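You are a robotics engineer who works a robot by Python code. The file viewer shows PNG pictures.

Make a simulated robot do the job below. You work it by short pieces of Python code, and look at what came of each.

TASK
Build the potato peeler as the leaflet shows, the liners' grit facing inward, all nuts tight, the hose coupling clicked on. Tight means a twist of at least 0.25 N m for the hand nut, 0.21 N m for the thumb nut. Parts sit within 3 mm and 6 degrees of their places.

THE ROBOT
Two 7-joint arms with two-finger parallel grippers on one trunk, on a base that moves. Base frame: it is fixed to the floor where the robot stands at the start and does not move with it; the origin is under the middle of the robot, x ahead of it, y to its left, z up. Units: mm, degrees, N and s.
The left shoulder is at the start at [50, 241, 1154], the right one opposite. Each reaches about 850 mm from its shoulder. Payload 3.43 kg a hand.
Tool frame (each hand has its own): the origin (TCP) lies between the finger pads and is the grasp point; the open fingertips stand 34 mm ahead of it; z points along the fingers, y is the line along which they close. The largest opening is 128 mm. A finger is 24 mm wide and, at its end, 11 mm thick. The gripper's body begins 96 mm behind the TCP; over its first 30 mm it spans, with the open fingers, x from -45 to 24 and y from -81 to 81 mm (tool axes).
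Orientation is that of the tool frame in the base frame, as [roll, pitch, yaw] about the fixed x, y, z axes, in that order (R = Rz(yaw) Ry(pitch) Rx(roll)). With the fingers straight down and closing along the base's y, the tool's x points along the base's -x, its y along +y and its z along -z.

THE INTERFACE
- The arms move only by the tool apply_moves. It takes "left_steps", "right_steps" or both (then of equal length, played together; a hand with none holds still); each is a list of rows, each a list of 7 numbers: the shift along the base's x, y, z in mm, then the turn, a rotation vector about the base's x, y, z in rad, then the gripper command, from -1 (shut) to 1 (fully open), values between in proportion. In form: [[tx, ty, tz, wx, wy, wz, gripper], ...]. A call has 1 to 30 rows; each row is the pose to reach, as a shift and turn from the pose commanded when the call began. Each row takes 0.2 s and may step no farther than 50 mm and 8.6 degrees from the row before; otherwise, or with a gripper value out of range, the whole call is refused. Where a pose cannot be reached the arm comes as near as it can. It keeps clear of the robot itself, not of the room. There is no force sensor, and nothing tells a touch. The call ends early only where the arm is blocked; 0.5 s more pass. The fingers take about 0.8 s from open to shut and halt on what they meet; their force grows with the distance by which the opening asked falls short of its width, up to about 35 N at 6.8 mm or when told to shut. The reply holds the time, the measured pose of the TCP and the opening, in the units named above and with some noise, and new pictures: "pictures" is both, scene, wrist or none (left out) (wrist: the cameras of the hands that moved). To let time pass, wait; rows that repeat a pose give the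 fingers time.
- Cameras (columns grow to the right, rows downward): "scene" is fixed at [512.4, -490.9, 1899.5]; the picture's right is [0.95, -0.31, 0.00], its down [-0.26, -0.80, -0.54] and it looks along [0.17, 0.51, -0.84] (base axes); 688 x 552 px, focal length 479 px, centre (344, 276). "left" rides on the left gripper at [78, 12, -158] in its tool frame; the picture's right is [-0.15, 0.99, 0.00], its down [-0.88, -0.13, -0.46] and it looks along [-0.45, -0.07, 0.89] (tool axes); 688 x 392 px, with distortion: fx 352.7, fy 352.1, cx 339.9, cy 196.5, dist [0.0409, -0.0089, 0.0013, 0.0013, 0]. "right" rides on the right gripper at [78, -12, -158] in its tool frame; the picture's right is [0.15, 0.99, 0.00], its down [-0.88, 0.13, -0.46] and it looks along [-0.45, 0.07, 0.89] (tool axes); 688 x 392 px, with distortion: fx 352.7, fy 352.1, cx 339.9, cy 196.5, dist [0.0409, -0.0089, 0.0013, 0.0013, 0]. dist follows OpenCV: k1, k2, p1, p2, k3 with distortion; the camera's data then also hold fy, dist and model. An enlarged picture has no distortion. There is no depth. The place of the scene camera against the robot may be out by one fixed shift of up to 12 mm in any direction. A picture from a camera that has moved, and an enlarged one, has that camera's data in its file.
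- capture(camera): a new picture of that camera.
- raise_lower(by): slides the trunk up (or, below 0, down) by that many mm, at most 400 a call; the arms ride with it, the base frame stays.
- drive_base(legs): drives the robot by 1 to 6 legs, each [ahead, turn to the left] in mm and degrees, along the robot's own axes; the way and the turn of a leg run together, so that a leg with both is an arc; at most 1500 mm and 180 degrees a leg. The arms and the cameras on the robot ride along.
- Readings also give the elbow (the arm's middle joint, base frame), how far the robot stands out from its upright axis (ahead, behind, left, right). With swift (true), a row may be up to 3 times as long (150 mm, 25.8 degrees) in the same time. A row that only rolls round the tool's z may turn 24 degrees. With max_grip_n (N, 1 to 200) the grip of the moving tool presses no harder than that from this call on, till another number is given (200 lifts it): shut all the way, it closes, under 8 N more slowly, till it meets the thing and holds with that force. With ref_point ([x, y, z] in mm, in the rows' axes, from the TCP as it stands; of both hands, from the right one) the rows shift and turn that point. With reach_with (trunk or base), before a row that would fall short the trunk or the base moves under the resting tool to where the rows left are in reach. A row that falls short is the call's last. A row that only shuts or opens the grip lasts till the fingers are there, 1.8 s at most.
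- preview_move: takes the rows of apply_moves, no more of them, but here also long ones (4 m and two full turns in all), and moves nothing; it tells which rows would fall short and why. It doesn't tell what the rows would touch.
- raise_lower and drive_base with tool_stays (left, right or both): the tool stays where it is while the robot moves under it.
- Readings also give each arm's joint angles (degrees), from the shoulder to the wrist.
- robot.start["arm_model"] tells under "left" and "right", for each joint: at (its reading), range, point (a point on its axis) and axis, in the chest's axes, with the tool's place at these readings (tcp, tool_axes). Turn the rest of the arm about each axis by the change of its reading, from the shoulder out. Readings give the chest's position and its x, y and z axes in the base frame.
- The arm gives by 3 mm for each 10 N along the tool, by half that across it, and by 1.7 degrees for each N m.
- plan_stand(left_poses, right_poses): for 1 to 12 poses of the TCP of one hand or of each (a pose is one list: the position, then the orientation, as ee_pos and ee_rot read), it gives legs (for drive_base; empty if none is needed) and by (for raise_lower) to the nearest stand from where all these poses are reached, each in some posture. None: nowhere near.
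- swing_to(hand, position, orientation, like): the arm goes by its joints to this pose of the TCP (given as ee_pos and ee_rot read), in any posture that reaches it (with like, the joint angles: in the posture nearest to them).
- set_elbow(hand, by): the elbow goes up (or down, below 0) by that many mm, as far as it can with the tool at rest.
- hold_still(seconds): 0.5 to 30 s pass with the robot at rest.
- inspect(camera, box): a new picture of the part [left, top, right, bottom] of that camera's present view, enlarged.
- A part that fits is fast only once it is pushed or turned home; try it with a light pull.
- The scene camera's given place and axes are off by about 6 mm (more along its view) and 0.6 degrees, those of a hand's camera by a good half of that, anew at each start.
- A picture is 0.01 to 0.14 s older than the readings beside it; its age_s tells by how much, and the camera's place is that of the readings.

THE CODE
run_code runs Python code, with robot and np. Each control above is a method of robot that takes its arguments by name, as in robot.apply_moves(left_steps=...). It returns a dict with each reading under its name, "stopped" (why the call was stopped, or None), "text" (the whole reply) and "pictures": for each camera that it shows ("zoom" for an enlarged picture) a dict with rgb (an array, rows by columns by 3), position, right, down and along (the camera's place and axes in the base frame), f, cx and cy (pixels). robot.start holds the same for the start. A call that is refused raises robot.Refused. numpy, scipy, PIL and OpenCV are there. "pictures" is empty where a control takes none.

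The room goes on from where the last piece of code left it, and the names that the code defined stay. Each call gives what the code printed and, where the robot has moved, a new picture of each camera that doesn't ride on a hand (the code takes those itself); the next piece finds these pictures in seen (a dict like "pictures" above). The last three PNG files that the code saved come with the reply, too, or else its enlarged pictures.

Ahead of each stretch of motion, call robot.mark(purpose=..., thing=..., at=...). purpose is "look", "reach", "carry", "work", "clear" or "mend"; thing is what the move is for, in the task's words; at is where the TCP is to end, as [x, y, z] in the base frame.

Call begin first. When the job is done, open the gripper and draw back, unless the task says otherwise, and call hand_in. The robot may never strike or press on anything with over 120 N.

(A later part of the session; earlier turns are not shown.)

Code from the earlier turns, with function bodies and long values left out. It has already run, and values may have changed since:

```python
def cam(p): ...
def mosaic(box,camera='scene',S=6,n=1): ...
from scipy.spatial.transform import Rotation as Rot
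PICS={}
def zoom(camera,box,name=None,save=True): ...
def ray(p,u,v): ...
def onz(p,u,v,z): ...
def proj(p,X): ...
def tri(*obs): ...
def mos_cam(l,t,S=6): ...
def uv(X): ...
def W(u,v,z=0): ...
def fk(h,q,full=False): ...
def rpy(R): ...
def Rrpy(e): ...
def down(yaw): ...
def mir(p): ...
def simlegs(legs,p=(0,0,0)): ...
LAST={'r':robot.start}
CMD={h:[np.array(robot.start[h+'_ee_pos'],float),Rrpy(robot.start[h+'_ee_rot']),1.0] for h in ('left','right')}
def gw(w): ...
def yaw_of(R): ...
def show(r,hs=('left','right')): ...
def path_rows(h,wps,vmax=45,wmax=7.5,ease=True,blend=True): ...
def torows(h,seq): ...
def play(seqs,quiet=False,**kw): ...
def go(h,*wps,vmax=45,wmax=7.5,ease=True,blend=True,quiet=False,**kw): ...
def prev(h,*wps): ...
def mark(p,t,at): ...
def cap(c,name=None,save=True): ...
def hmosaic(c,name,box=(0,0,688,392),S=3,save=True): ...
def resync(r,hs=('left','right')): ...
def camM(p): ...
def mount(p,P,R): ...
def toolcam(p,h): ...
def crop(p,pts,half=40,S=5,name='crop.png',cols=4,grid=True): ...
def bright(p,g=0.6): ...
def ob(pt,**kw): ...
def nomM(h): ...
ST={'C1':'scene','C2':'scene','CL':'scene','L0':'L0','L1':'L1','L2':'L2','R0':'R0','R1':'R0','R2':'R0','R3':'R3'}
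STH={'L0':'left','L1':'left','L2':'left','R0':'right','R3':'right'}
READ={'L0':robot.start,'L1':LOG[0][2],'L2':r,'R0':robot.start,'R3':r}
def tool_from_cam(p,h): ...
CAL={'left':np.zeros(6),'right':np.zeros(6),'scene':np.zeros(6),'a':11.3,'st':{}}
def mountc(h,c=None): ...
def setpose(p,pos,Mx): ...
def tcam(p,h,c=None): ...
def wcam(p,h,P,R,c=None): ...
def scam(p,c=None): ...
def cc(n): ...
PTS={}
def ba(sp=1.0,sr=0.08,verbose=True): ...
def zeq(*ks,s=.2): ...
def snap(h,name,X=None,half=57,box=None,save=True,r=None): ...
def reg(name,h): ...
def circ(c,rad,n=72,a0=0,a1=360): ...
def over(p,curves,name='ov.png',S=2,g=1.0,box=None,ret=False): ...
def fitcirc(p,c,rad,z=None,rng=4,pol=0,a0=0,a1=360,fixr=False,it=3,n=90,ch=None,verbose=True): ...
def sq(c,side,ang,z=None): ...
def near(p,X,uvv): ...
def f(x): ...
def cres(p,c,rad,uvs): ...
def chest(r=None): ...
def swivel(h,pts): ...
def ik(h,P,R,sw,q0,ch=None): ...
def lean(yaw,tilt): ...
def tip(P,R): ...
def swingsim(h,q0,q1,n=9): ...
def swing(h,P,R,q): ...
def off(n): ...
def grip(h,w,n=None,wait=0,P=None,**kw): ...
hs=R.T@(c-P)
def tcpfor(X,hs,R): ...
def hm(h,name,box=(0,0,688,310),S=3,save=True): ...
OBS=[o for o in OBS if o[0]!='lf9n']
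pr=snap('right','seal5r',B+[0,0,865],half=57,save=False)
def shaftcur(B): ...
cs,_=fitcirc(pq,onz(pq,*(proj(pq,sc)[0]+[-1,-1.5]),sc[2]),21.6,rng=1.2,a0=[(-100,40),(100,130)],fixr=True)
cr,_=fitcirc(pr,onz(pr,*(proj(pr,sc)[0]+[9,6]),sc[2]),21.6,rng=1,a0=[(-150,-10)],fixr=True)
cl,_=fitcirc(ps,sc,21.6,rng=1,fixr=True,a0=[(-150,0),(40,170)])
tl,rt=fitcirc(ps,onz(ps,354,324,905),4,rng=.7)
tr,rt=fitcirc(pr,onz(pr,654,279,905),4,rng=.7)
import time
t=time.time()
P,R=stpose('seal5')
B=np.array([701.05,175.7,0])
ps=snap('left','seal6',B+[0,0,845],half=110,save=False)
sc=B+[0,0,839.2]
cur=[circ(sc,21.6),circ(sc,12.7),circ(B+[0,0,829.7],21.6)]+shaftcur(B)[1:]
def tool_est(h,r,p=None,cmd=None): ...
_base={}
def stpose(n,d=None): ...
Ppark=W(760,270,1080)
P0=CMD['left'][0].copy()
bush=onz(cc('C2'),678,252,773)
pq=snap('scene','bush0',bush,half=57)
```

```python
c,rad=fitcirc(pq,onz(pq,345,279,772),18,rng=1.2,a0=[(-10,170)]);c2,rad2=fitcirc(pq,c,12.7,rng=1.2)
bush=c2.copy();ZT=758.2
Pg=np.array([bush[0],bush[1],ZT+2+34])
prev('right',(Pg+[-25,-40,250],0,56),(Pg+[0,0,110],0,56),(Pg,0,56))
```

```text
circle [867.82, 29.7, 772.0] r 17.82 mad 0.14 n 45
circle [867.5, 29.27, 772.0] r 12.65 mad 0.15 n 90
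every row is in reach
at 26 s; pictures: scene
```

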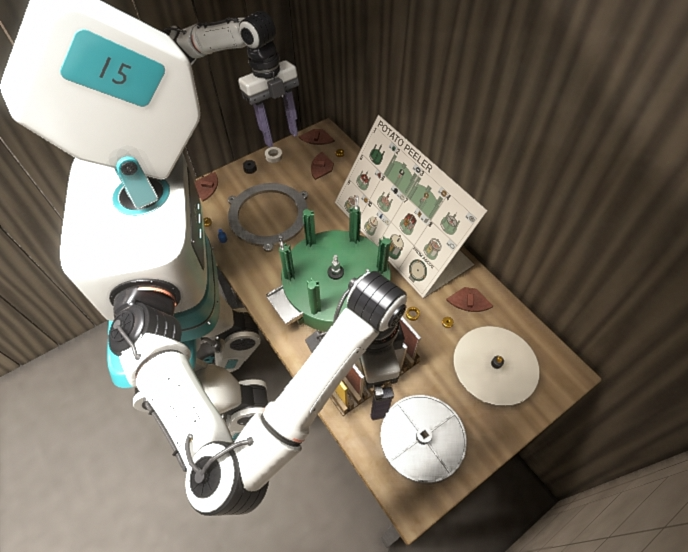

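```python
mark('reach','brass bush',Pg)
r=go('right',(Pg+[-25,-40,240],0,56),(Pg+[0,-4,150],0,56),(Pg+[0,0,90],0,56))
ps=snap('right','bush1',bush,half=80,save=False)
cap('right','f')
over(ps,[circ(bush,17.8),circ(bush,12.65),circ(bush-[0,0,14],17.8),circ(bush-[0,0,14],12.65)],S=2,g=.8)
print(off('bush1'))
```

```text
right pos [866.   30.1 883.4] err [-1.5  0.8 -0.8] yaw 0.1 rerr [-0.1 -0.1  0.1] w 55.6 q [  90.6    9.4 -100.2   47.1  -82.9   83.  -148.4] chestz 1153.8 t 28.6
(array([-0.7,  0.5, -0.1]), array([-0.2, -0.1,  0.1]))
at 29 s; pictures: scene, f.png, ov.png
```

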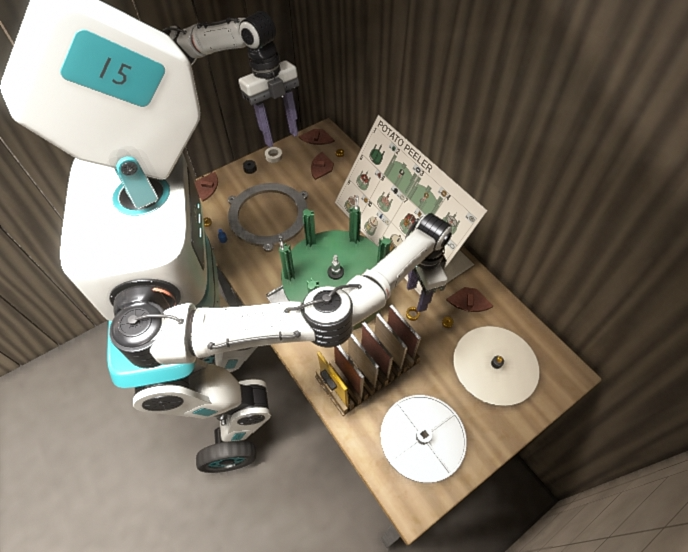

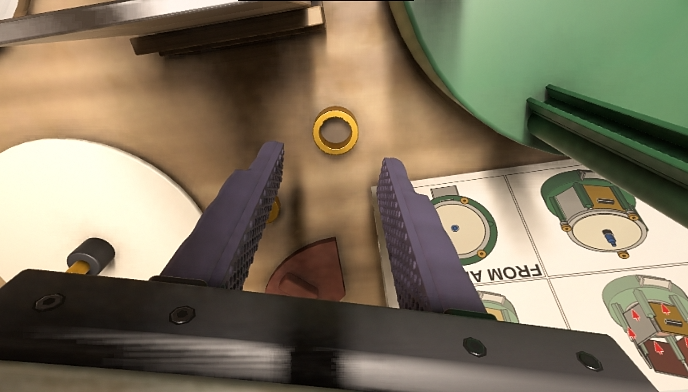

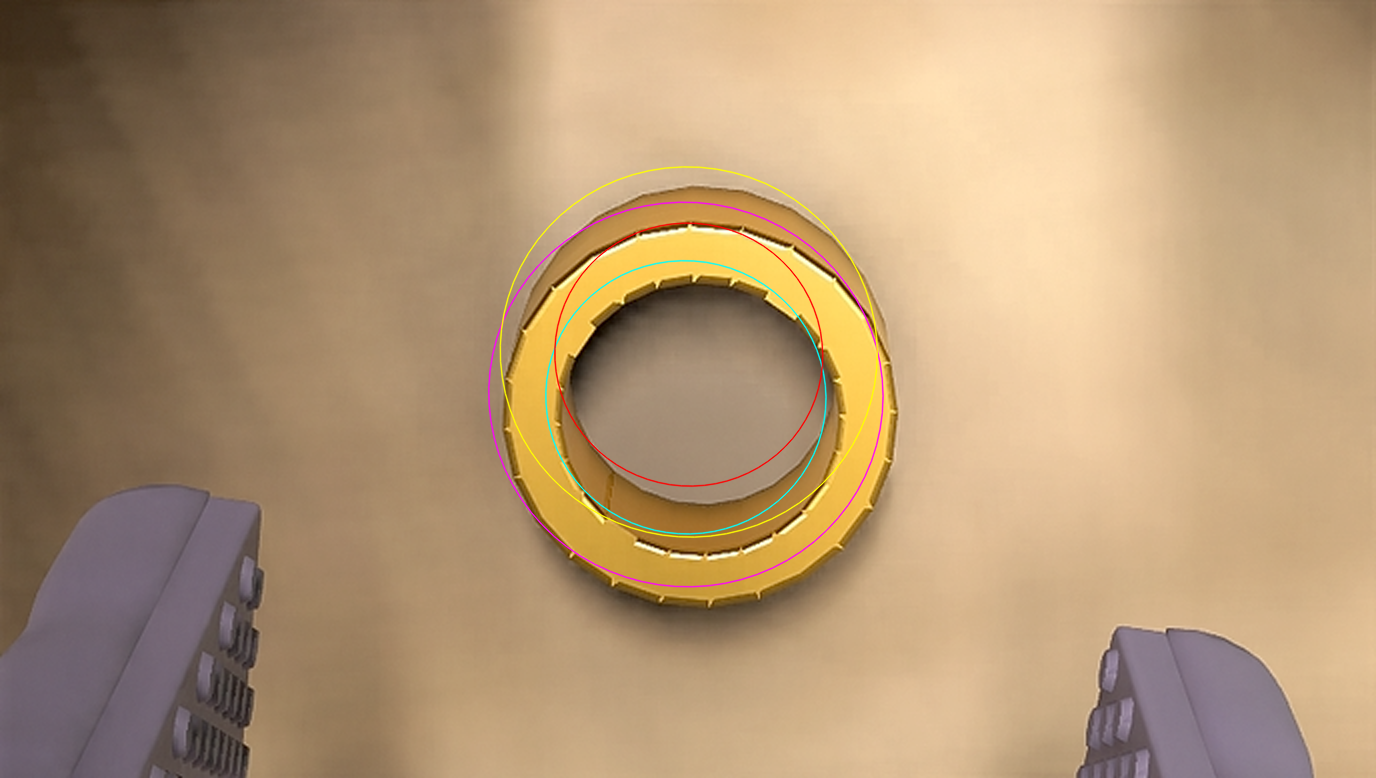

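```python
c,rad=fitcirc(ps,onz(ps,350.5,207.5,772),17.6,rng=1.0)
ob('bush',bush1=proj(ps,c)[0],bush0=proj(cc('bush0'),bush)[0])
def blob(p,X,score,rad=12):
    u,v=proj(p,X)[0];im=p['rgb'].astype(float);yy,xx=np.mgrid[:im.shape[0],:im.shape[1]]
    for k in range(3):
        w=np.clip(score(im),0,None)*((xx-u)**2+(yy-v)**2<rad**2);w=(w>.4*w.max())*1.
        u,v=(w*xx).sum()/w.sum(),(w*yy).sum()/w.sum()
    return u,v
pb=snap('right','bush1b',PTS['lfblue'],half=100,save=False)
ob('lfblue',bush1b=blob(pb,PTS['lfblue'],lambda i:i[...,2]-i[...,0],20));print(OBS[-1],proj(pb,PTS['lfblue']))
s=ba(sp=.7,sr=.06,verbose=False)
for k in ['shaft','bush','seal']: print(k,np.round(PTS[k],2).tolist())
print(CAL['st']['bush1'],CAL['right'],CAL['scene'])
bush=PTS['bush'].copy()
d,dr=off('bush1');print(d)
Pg=np.array([bush[0],bush[1],ZT+3+34])-d
r=go('right',(Pg+[0,0,40],None,52),(Pg,None,50),vmax=30)
ps=snap('right','bush2',bush,half=110,save=False)
over(ps,[circ(bush,17.6),circ(bush,12.65),circ(bush-[0,0,14],17.6),circ(bush-[0,0,14],12.65)],S=2,g=.8)
```

```text
circle [868.96, 30.8, 772.0] r 17.31 mad 0.06 n 90
('lfblue', 'bush1b', 349.27570093457945, 204.30841121495328) [[347.3 198.7]]
shaft [700.95, 176.34, 903.97]
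bush [868.73, 30.6, 769.85]
seal [857.96, 541.23, 768.43]
[-0.7 -0.3 -0.4 -0.   0.  -0. ] [-0.   5.1  4.3  0.1  0.1 -0. ] [ -1.1   1.5 -11.6   0.3  -0.    0.4]
[-1.5  0.2 -0.5]
right pos [867.6  29.5 796.8] err [-2.6 -0.9  1.1] yaw 0.2 rerr [0.1 0.2 0.2] w 50.4 q [  81.6    5.5 -101.9   38.6  -85.3   75.7 -152.3] chestz 1153.8 t 30.0
at 30 s; pictures: scene, ov.png
```

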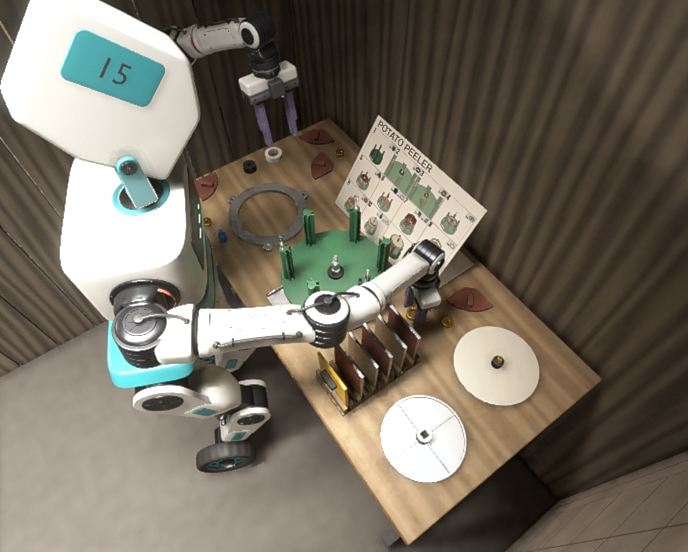

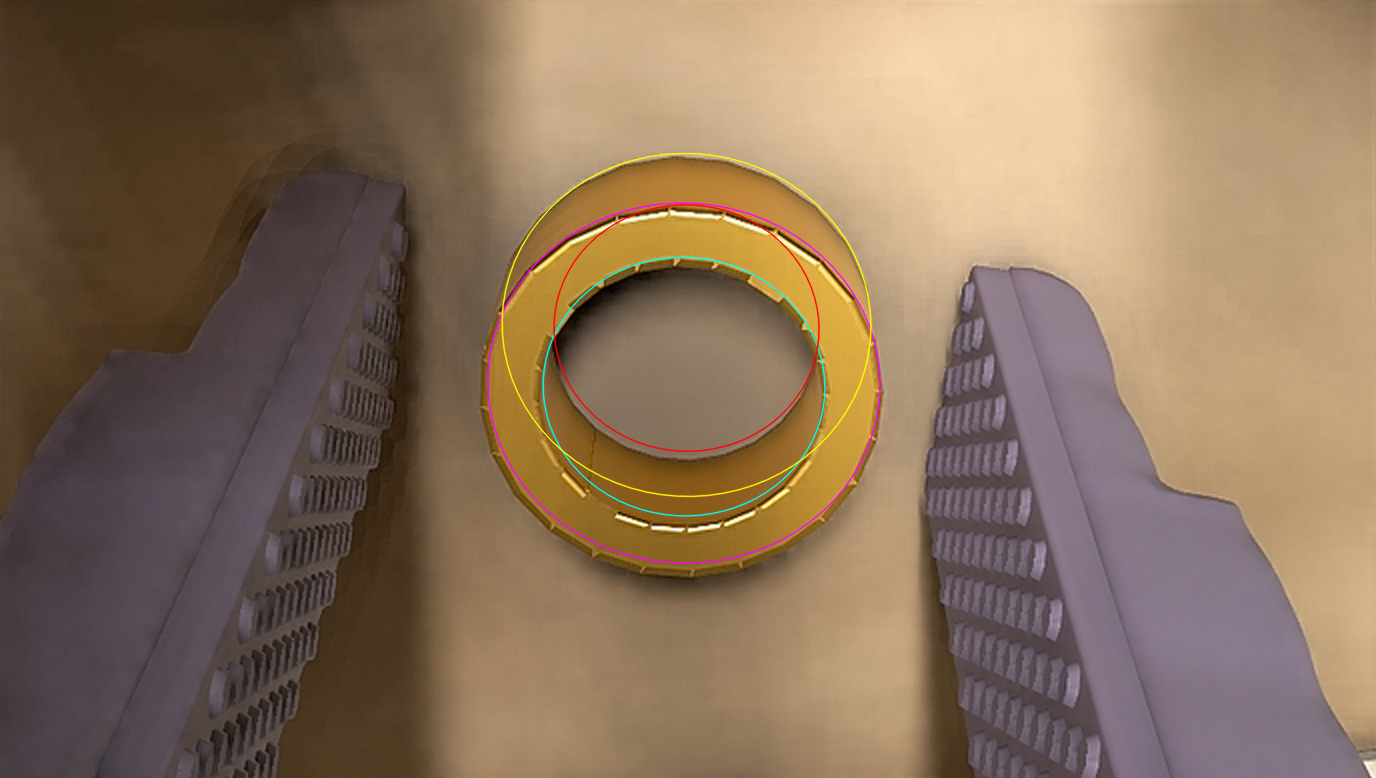

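```python
r=grip('right',0,n=20)
ps=snap('right','bush3',bush,half=110,save=False)
c,rad=fitcirc(ps,bush+[0.5,0,0],17.6,z=771.5,rng=1.2)
P,R=stpose('bush3');hb=R.T@(c-P);print('bush top in tool',hb)
B=np.array([*PTS['shaft'][:2],0])
d=np.array([-1.2,0.1,0])
T=tcpfor(B+[0,0,927],hb,CMD['right'][1])-d
mark('carry','brass bush',tcpfor(B+[0,0,852],hb,CMD['right'][1]))
P0=CMD['right'][0].copy()
r=go('right',(P0+[0,0,80],None,None),(P0+[-25,22,190],None,None),(T+[50,-44,55],None,None),(T+[5,-5,30],None,None),(T,None,None))
ps=snap('right','bush4',B+[0,0,890],half=130,save=False)
pl=snap('left','bush4l',B+[0,0,900],half=57,save=False)
pq=snap('scene','bush4s',B+[0,0,900],half=57,save=False)
P,R=stpose('bush4');sc=P+R@hb;print(sc-B)
def shaftcur(B): return [circ(B+[0,0,838.5],21.6),sq(B,15.3,17.6,878),circ(B+[0,0,851.3],11.9),circ(B+[0,0,903.9],4)]
cur=[circ(sc,17.6),circ(sc,12.7)]+shaftcur(B)
over(ps,cur,S=2,g=.7,name='o0.png');over(pl,cur,S=2,g=.7,name='o1.png');over(pq,cur,S=4,g=.7,name='o2.png',box=(220,160,470,400))
```

```text
right pos [867.6  29.5 796.9] err [-2.6 -0.9  1.2] yaw 0.2 rerr [0.1 0.1 0.2] w 34.4 q [  81.6    5.6 -101.9   38.7  -85.4   75.6 -152.2] chestz 1153.8 t 31.4
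circle [868.89, 29.16, 771.5] r 17.38 mad 0.07 n 90
bush top in tool [-1.3 -0.1 25. ]
right pos [698.9 176.7 953.4] err [-2.   0.3  1.4] yaw 0.2 rerr [0.1 0.1 0.2] w 34.4 q [ 101.     8.7  -96.8   88.9  -79.    85.2 -106.6] chestz 1154.0 t 34.1
[  0.7   0.2 928.3]
at 34 s; pictures: scene, o0.png, o1.png, o2.png
```

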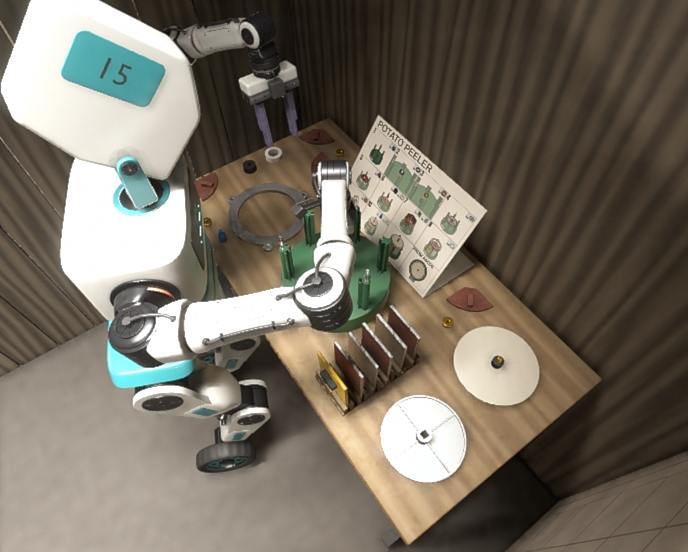

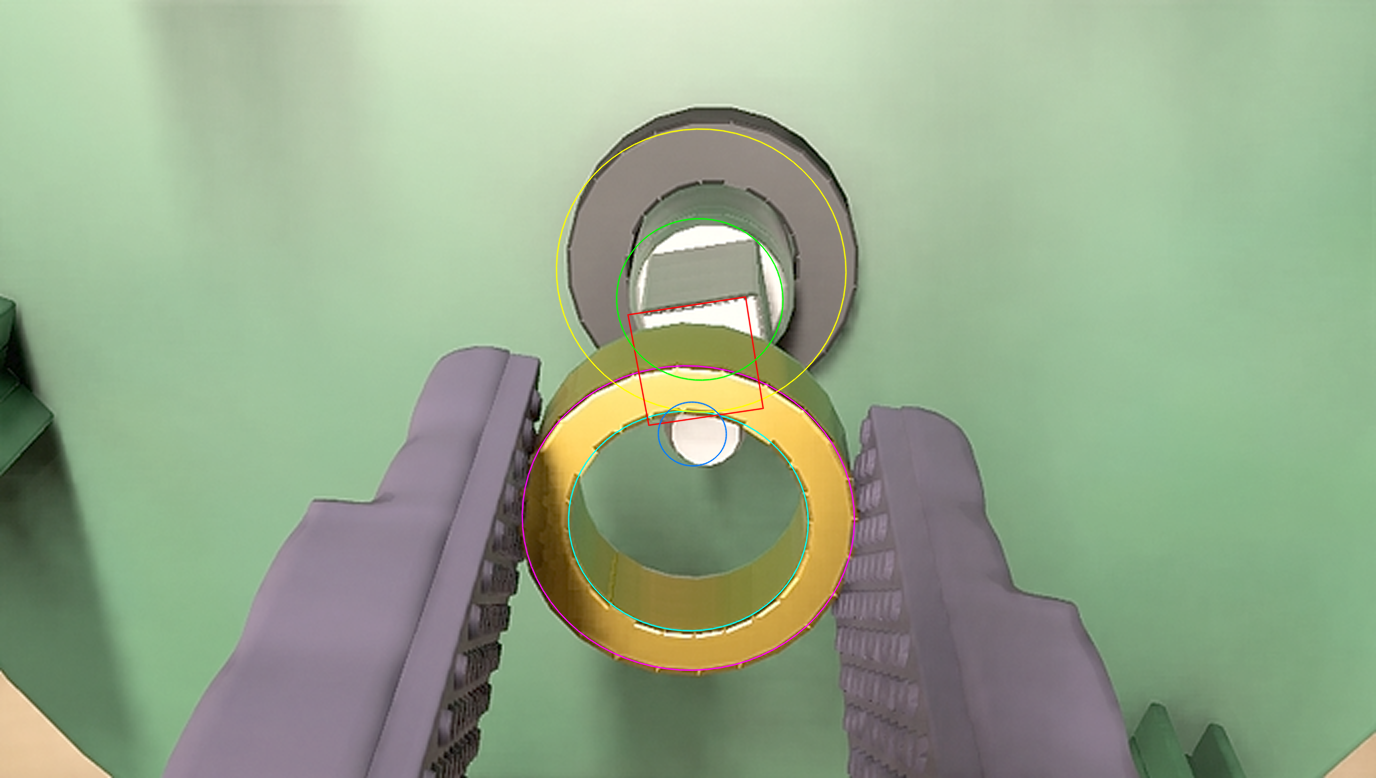

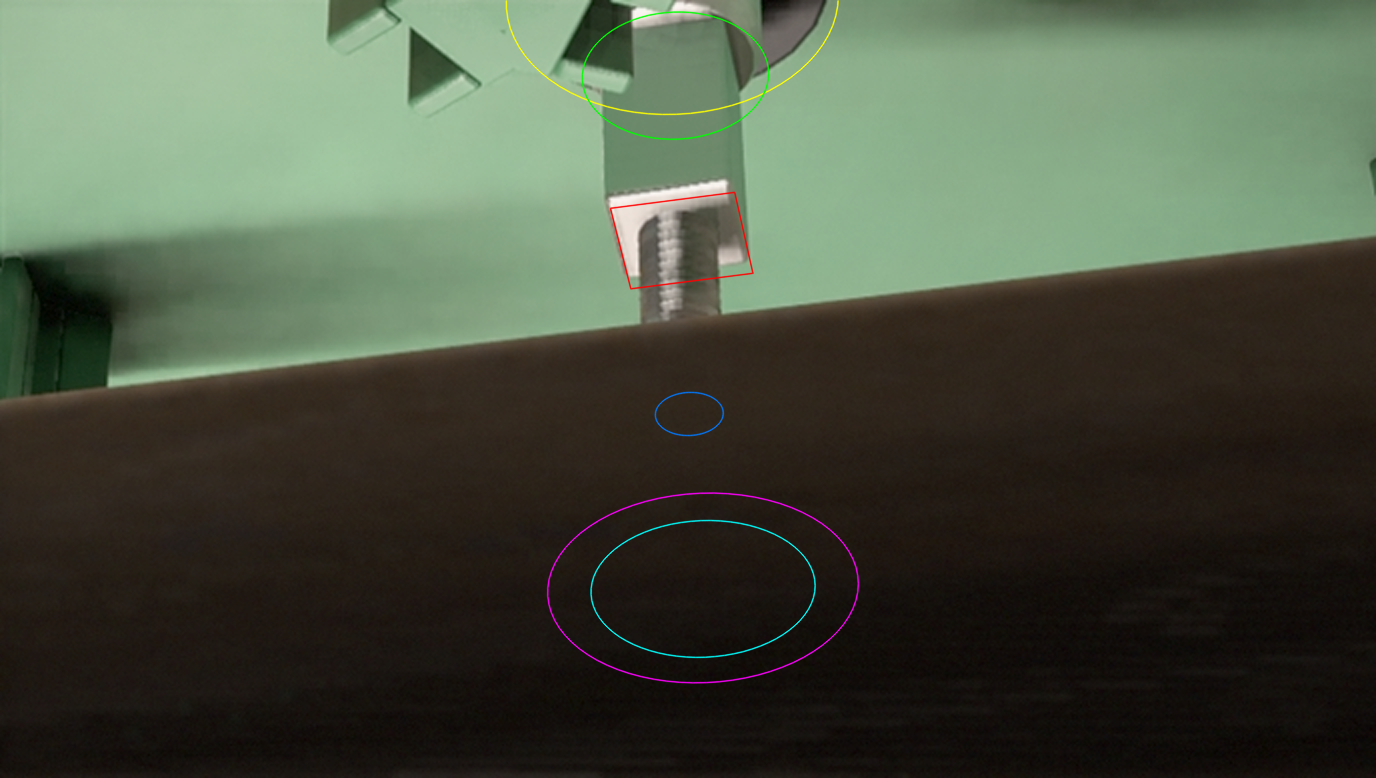

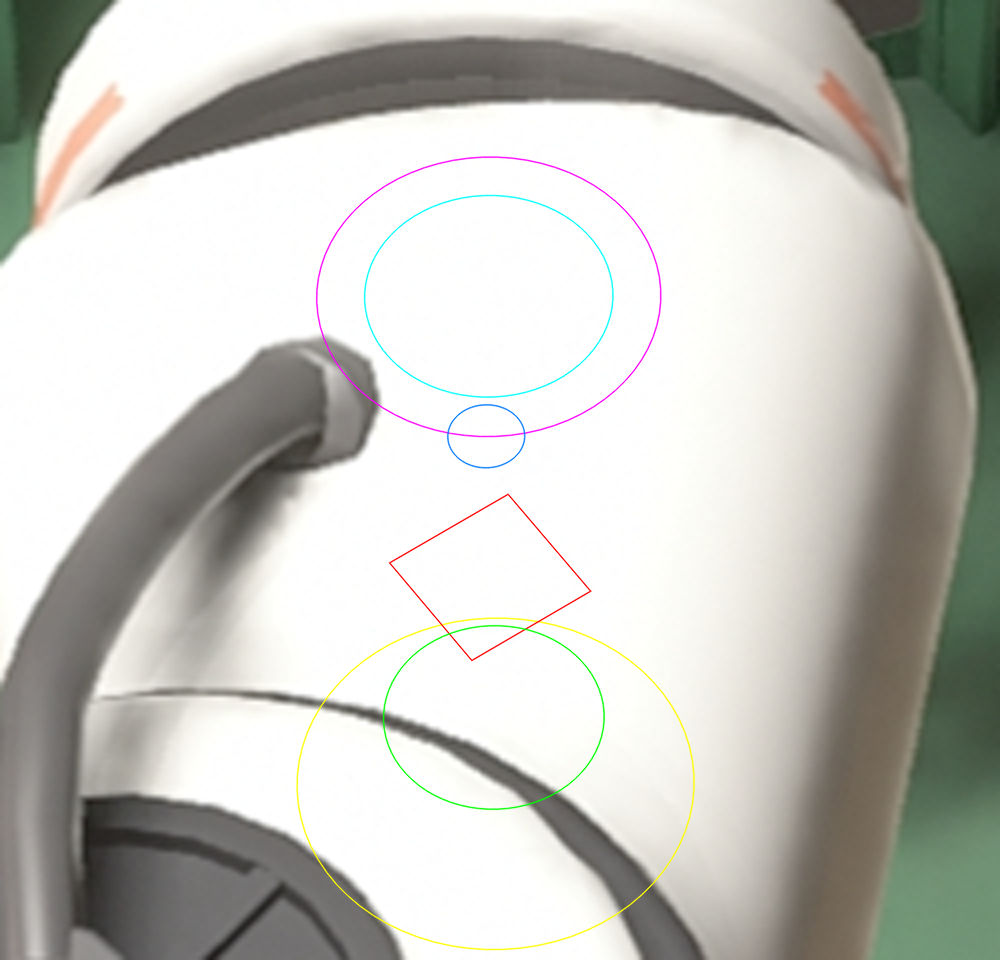

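```python
tl,rt=fitcirc(ps,onz(ps,353,217,903.9),4,rng=.7)
ob('shaft',bush4=proj(ps,tl)[0])
dxy=tl-sc;dxy[2]=0;print(dxy)
P0=CMD['right'][0].copy()
r=go('right',(P0+dxy+[0,0,-18],None,None),(P0+dxy+[0,0,-58],None,None),vmax=20)
ps=snap('right','bush5',B+[0,0,870],half=110,save=False)
P,R=stpose('bush5');sc=P+R@hb;print(sc-B)
tl,rt=fitcirc(ps,B+[0,0,903.9],4,rng=2)
c,rad=fitcirc(ps,sc,17.4,rng=1,a0=[(-70,-25),(25,60),(120,240)]);print(c-tl)
over(ps,[circ(c,17.4),circ(c,12.7)]+shaftcur(tl*[1,1,0]),S=2,g=.7,name='o0.png')
```

```text
circle [700.87, 177.84, 903.9] r 3.81 mad 0.11 n 90
[-0.8  1.3  0. ]
right pos [701.8 178.3 895.4] err [1.7 0.6 1.4] yaw 0.2 rerr [-0.   0.1  0.2] w 34.4 q [  95.4    7.9 -100.8   88.6  -84.3   80.1 -105.9] chestz 1154.0 t 35.4
[  2.    1.3 869.7]
circle [701.46, 177.21, 903.9] r 3.97 mad 0.02 n 90
circle [703.42, 177.56, 869.71] r 17.73 mad 0.07 n 49
[  2.    0.4 -34.2]
at 35 s; pictures: scene, o0.png
```

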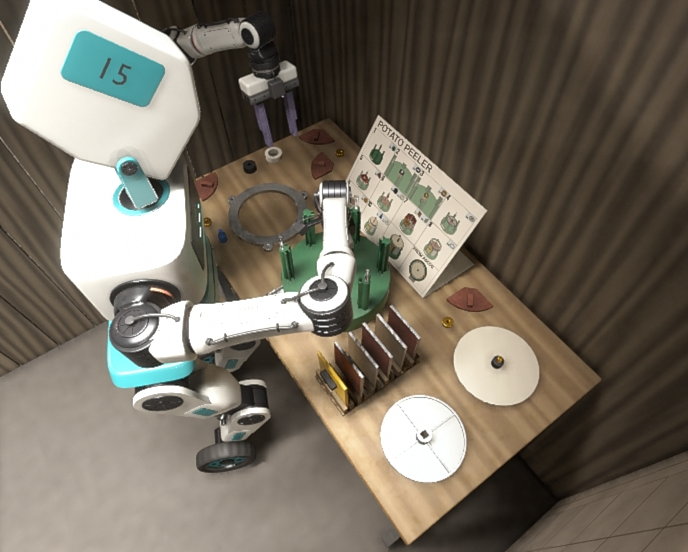

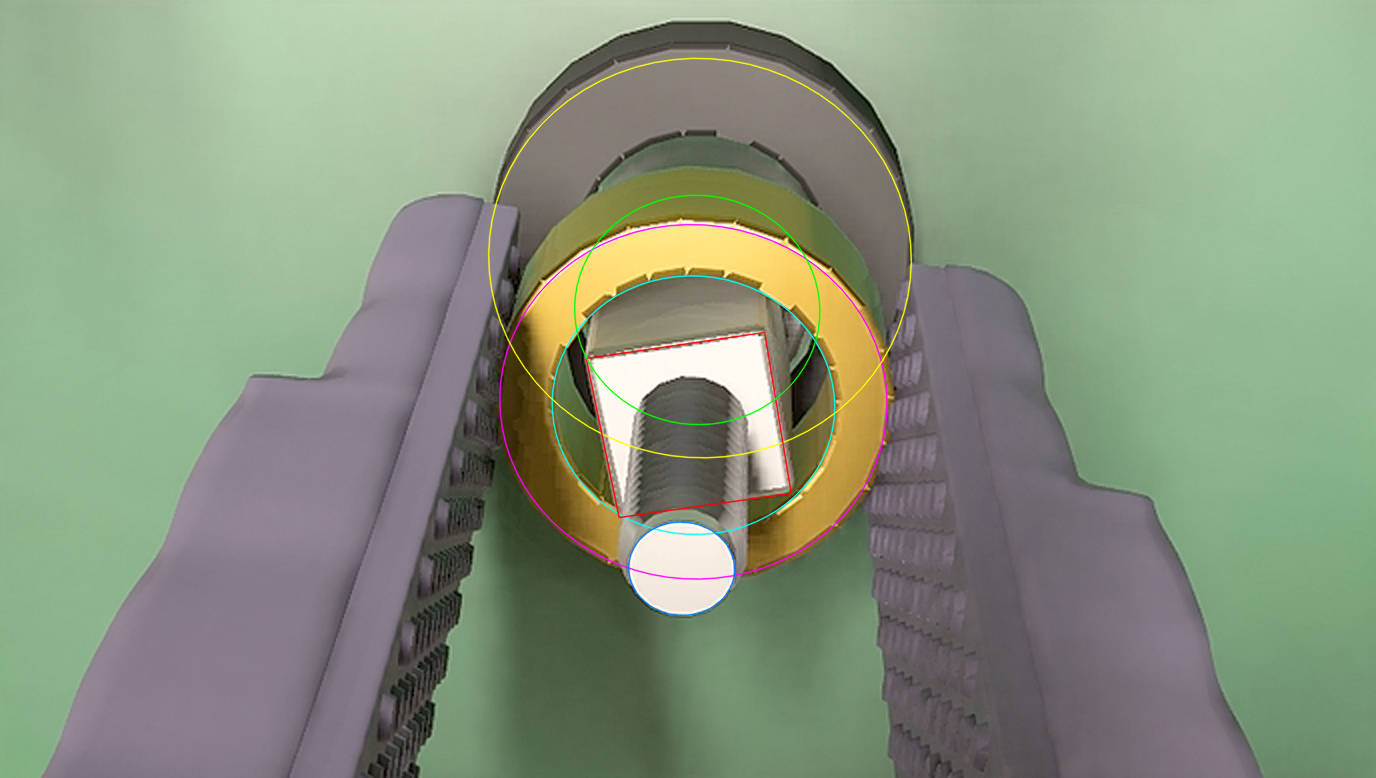

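```python
P0=CMD['right'][0].copy()
r=go('right',(P0+[-1.7,-0.4,-3],None,None))
ps=snap('right','bush6',B+[0,0,870],half=110,save=False)
P,R=stpose('bush6');sc=P+R@hb;print(sc-B)
tl,rt=fitcirc(ps,B+[0,0,903.9],4,rng=2)
c,rad=fitcirc(ps,sc,17.4,rng=1,a0=[(-70,-25),(25,60),(120,240)]);print(c-tl)
over(ps,[circ(c,17.4),circ(c,12.7)]+shaftcur(tl*[1,1,0]),S=2,g=.7,name='o0.png')
```

```text
right pos [698.9 175.6 890.3] err [ 0.5 -1.7 -0.7] yaw 0.3 rerr [0.1 0.1 0.3] w 34.4 q [  95.2    8.2 -101.1   89.5  -84.7   79.8 -105.4] chestz 1154.0 t 35.9
[ -0.8  -0.4 865.8]
circle [701.11, 176.84, 903.9] r 3.95 mad 0.02 n 90
circle [700.62, 175.96, 865.79] r 17.73 mad 0.05 n 49
[ -0.5  -0.9 -38.1]
at 36 s; pictures: scene, o0.png
```

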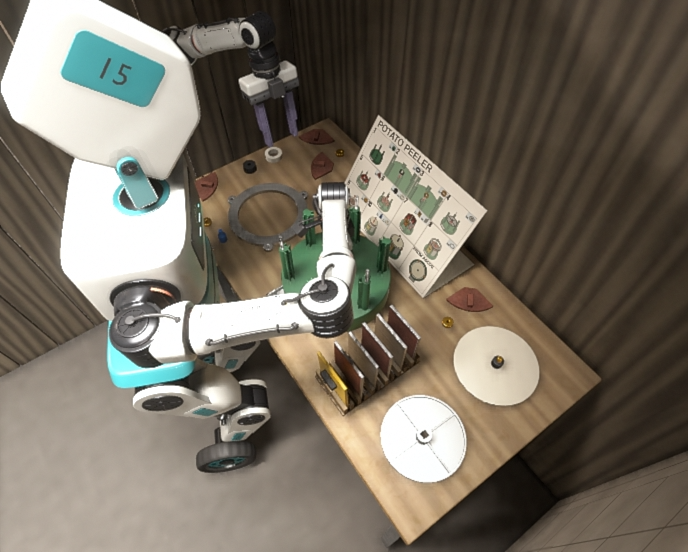

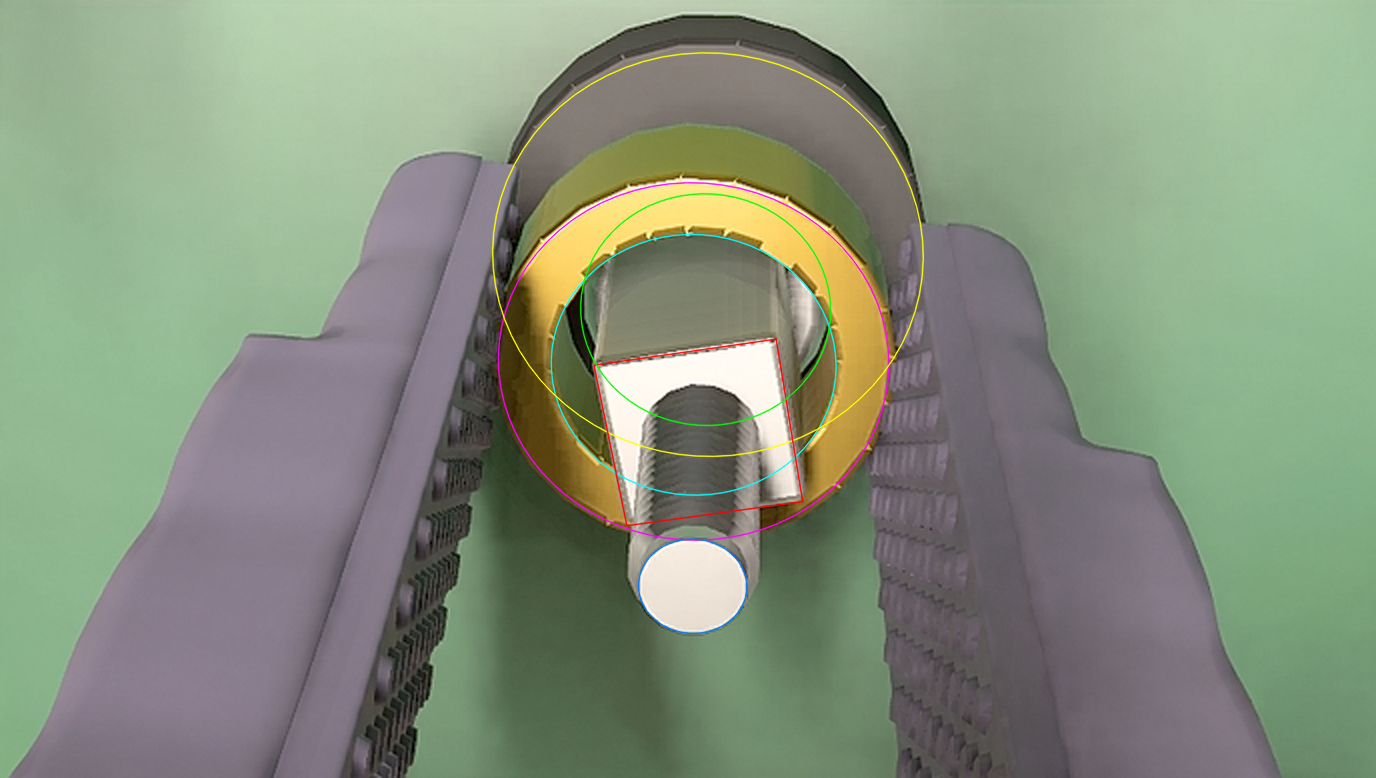

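```python
def hold(s=.5,hs=()):
    r=robot.hold_still(seconds=s);LAST['r']=r
    if hs: show(r,hs)
    return r
for i in range(2):
    hold(.5,('right',))
    ps=snap('right','bush7',B+[0,0,870],half=110,save=False);_base.pop('bush7',None);ST['bush7']='bush7';STH['bush7']='right';READ['bush7']=LAST['r'];ps=cc('bush7')
    P,R=stpose('bush7');sc=P+R@hb;print(sc-B,PICS['bush7']['position'])
    tl,rt=fitcirc(ps,B+[0,0,903.9],4,rng=2)
    c,rad=fitcirc(ps,sc,17.4,rng=1,a0=[(-70,-25),(25,60),(120,240)]);print(c-tl)
```

```text
right pos [699.1 175.6 890.5] err [ 0.7 -1.7 -0.5] yaw 0.2 rerr [0.1 0.1 0.2] w 34.4 q [  95.2    8.2 -101.1   89.4  -84.6   79.8 -105.5] chestz 1154.0 t 36.4
[ -0.6  -0.4 865.9] [ 621.2  164.5 1050. ]
circle [701.07, 176.9, 903.9] r 3.95 mad 0.02 n 90
circle [700.76, 175.97, 865.95] r 17.72 mad 0.06 n 49
[ -0.3  -0.9 -38. ]
right pos [699.1 175.7 890.6] err [ 0.7 -1.6 -0.4] yaw 0.2 rerr [0.1 0.1 0.2] w 34.4 q [  95.2    8.2 -101.1   89.4  -84.6   79.8 -105.5] chestz 1154.0 t 36.9
[ -0.6  -0.3 866. ] [ 621.2  164.6 1050. ]
circle [701.07, 176.89, 903.9] r 3.95 mad 0.02 n 90
circle [700.81, 176.04, 865.99] r 17.74 mad 0.04 n 49
[ -0.3  -0.8 -37.9]
at 37 s; pictures: scene, 181_zoom.png, 184_zoom.png
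```

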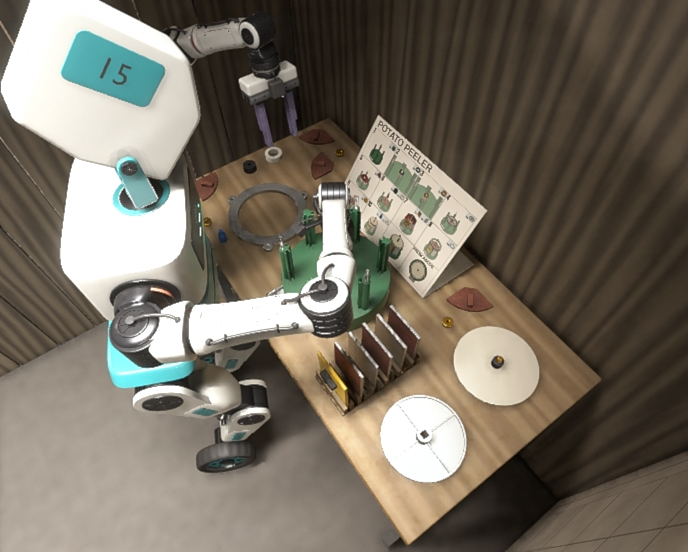

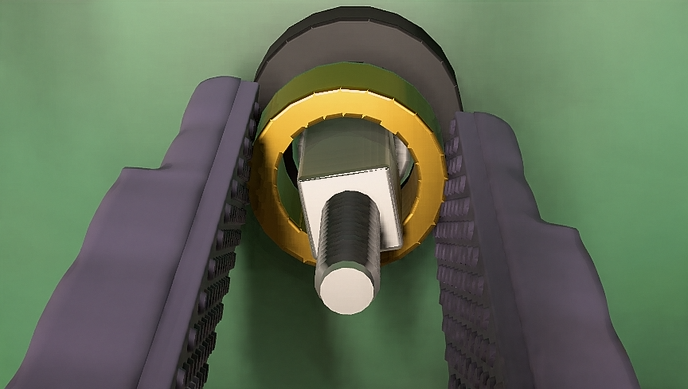

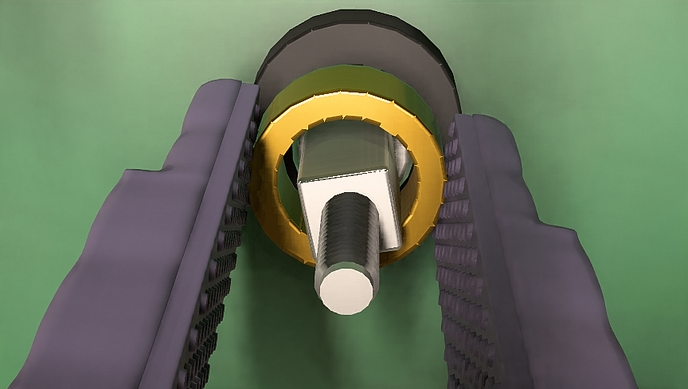

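```python
P0=CMD['right'][0].copy()
r=go('right',(P0+[0.2,0.6,-3],None,None),(P0+[0.2,0.6,-14.5],None,None),vmax=6)
ps=snap('right','bush8',B+[0,0,860],half=110,save=False)
P,R=stpose('bush8');sc=P+R@hb;print(sc-B)
tl,rt=fitcirc(ps,B+[0,0,903.9],4,rng=2)
c,rad=fitcirc(ps,sc,17.4,rng=1,a0=[(-70,-25),(25,60),(120,240)]);print(c-tl)
over(ps,[circ(c,17.4),circ(c,12.7)]+shaftcur(tl*[1,1,0]),S=2,g=.7,name='o0.png')
```

```text
right pos [698.8 177.6 876.8] err [ 0.2 -0.3  0.3] yaw 0.2 rerr [ 0.1 -0.1  0.2] w 34.4 q [  94.4    7.7 -103.    89.2  -85.5   77.7 -105.2] chestz 1155.6 t 38.1
[ -0.4   0.5 851.8]
circle [701.57, 176.77, 903.9] r 3.96 mad 0.02 n 90
circle [700.96, 176.79, 851.79] r 17.75 mad 0.06 n 49
[ -0.6   0.  -52.1]
at 38 s; pictures: scene, o0.png
```

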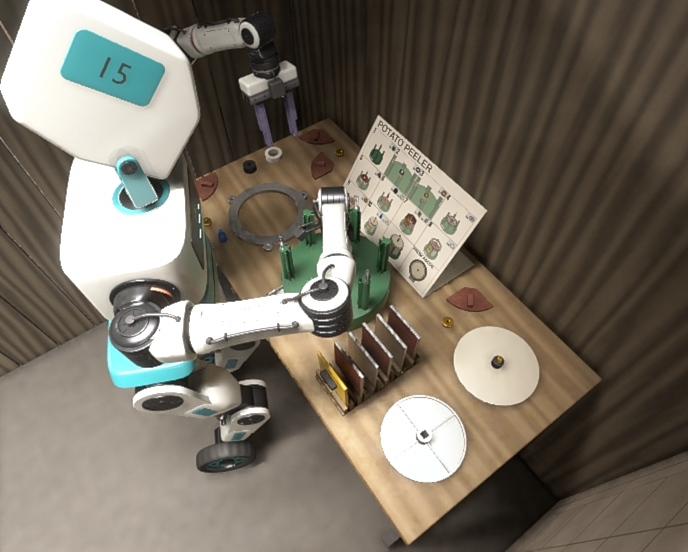

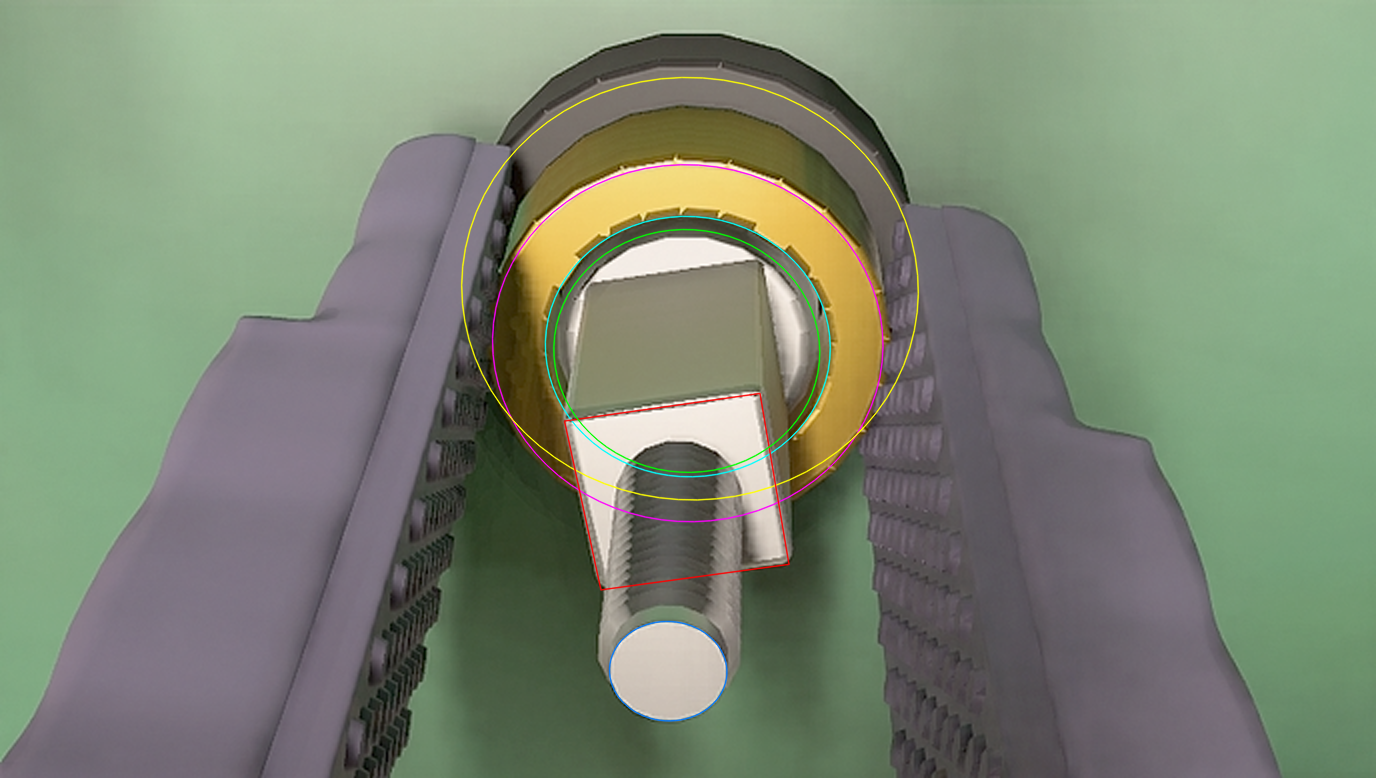

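```python
ob('shaft',bush5=proj(cc('bush5'),[701.46,177.21,903.9])[0],bush6=proj(cc('bush6'),[701.11,176.84,903.9])[0],bush8=proj(ps,tl)[0])
ob('hubA',C2=(717.5,981),R2=(317.5,426),R3=(460,493.5))
ob('hubB',C2=(750,957),R2=(344,423),R3=(492.5,486))
ob('hubC',C2=(778,992),R2=(346.5,443.5),R3=(501.5,516))
ob('hubD',C2=(745,1017),R2=(319.5,446),R3=(469.5,523))
crop(None,[(PICS[n],u,v) for pt,n,u,v in OBS if pt[:3]=='hub' and len(pt)==4],half=20,S=6,cols=6,name='c1.png')
s=ba(sp=.7,sr=.06,verbose=False)
for k in ['shaft','hub','hubA','hubB','hubC','hubD']: print(k,np.round(PTS[k],2).tolist())
H=PTS['hub'].copy()
for z in [764,768,772]:
    for n in ['C2','R3']: fitcirc(cc(n),[H[0],H[1],z],97,rng=6,a0=[(-60,60)] if n=='R3' else [(-20,130)])
```

```text
shaft [701.05, 176.72, 904.14]
hub [770.36, -274.17, 786.51]
hubA [752.37, -279.75, 813.63]
hubB [778.24, -263.9, 766.77]
hubC [790.1, -268.24, 754.95]
hubD [763.3, -283.27, 804.72]
circle [767.64, -279.89, 764.0] r 98.86 mad 0.92 n 37
circle [768.95, -273.92, 764.0] r 93.11 mad 0.08 n 30
circle [770.39, -277.18, 768.0] r 96.22 mad 0.93 n 37
circle [769.69, -274.24, 768.0] r 93.40 mad 0.07 n 30
circle [768.94, -275.01, 772.0] r 92.99 mad 0.15 n 37
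circle [768.05, -273.76, 772.0] r 92.68 mad 0.07 n 30
at 38 s; pictures: c1.png
```

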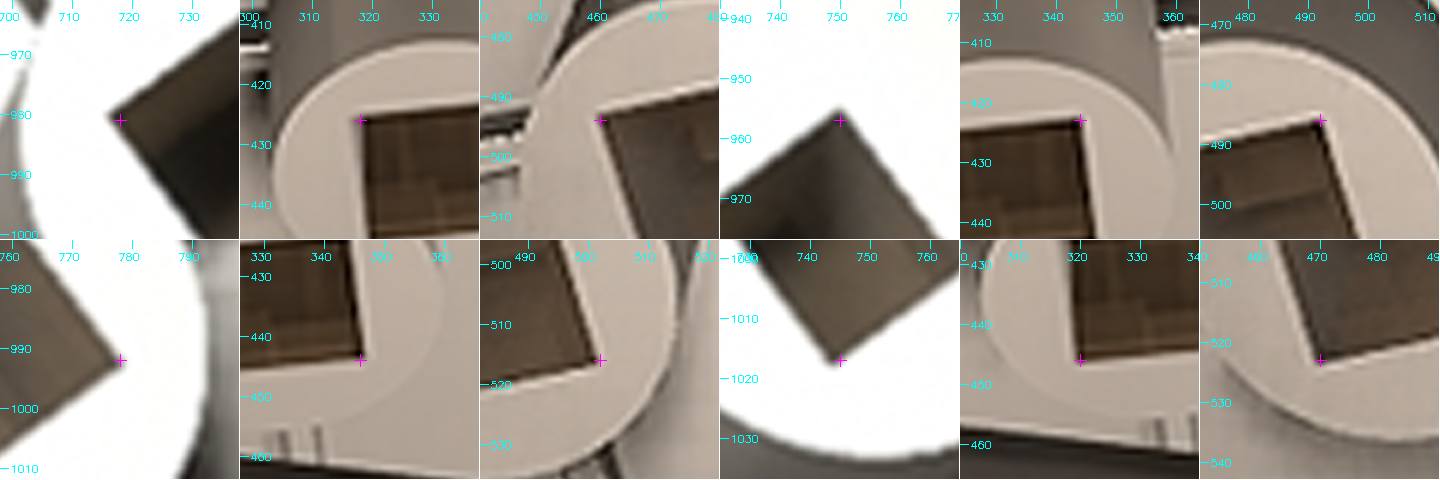

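```python
OBS=[o for o in OBS if not(o[0][:3]=='hub' and len(o[0])==4)]
for k in ['hubA','hubB','hubC','hubD']: PTS.pop(k)
ob('hubA',C2=(743.8,1018),R2=(317.3,425.8),R3=(459.8,493.3))
ob('hubB',C2=(715.8,980),R2=(344,422.7),R3=(492.5,485.8))
ob('hubC',C2=(750,955),R2=(346.8,443.5),R3=(501.8,516.5))
ob('hubD',C2=(779,993),R2=(319.3,446.3),R3=(469.7,523.5))
s=ba(sp=.7,sr=.06,verbose=False)
for k in ['shaft','hub','hubA','hubB','hubC','hubD']: print(k,np.round(PTS[k],2).tolist())
Q=np.array([PTS['hub'+k] for k in 'ABCD']);H=Q.mean(0)
print([ (round(np.linalg.norm((Q[i]-Q[i-1])[:2]),1), round(np.degrees(np.arctan2(*(Q[i]-Q[i-1])[1::-1]))%90,1)) for i in range(4)])
cur=[circ(H,17),circ([H[0],H[1],768],97),circ([H[0],H[1],768],93),circ([H[0],H[1],758.2],97),circ([H[0],H[1],763],93),circ([H[0],H[1],763],17)]
over(cc('C2'),cur,S=2,box=(470,730,1020,1300),name='o1.png');over(cc('R3'),cur,S=3,box=(280,280,700,680),name='o2.png');over(cc('R2'),cur,S=4,box=(160,260,500,490),name='o0.png')
```

```text
shaft [700.97, 176.76, 904.21]
hub [770.2, -274.07, 786.68]
hubA [764.11, -284.31, 787.38]
hubB [759.59, -268.26, 786.95]
hubC [775.51, -263.65, 787.13]
hubD [780.43, -279.84, 786.77]
[(np.float64(16.9), np.float64(15.3)), (np.float64(16.7), np.float64(15.7)), (np.float64(16.6), np.float64(16.1)), (np.float64(16.9), np.float64(16.9))]
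at 38 s; pictures: o1.png, o2.png, o0.png
```

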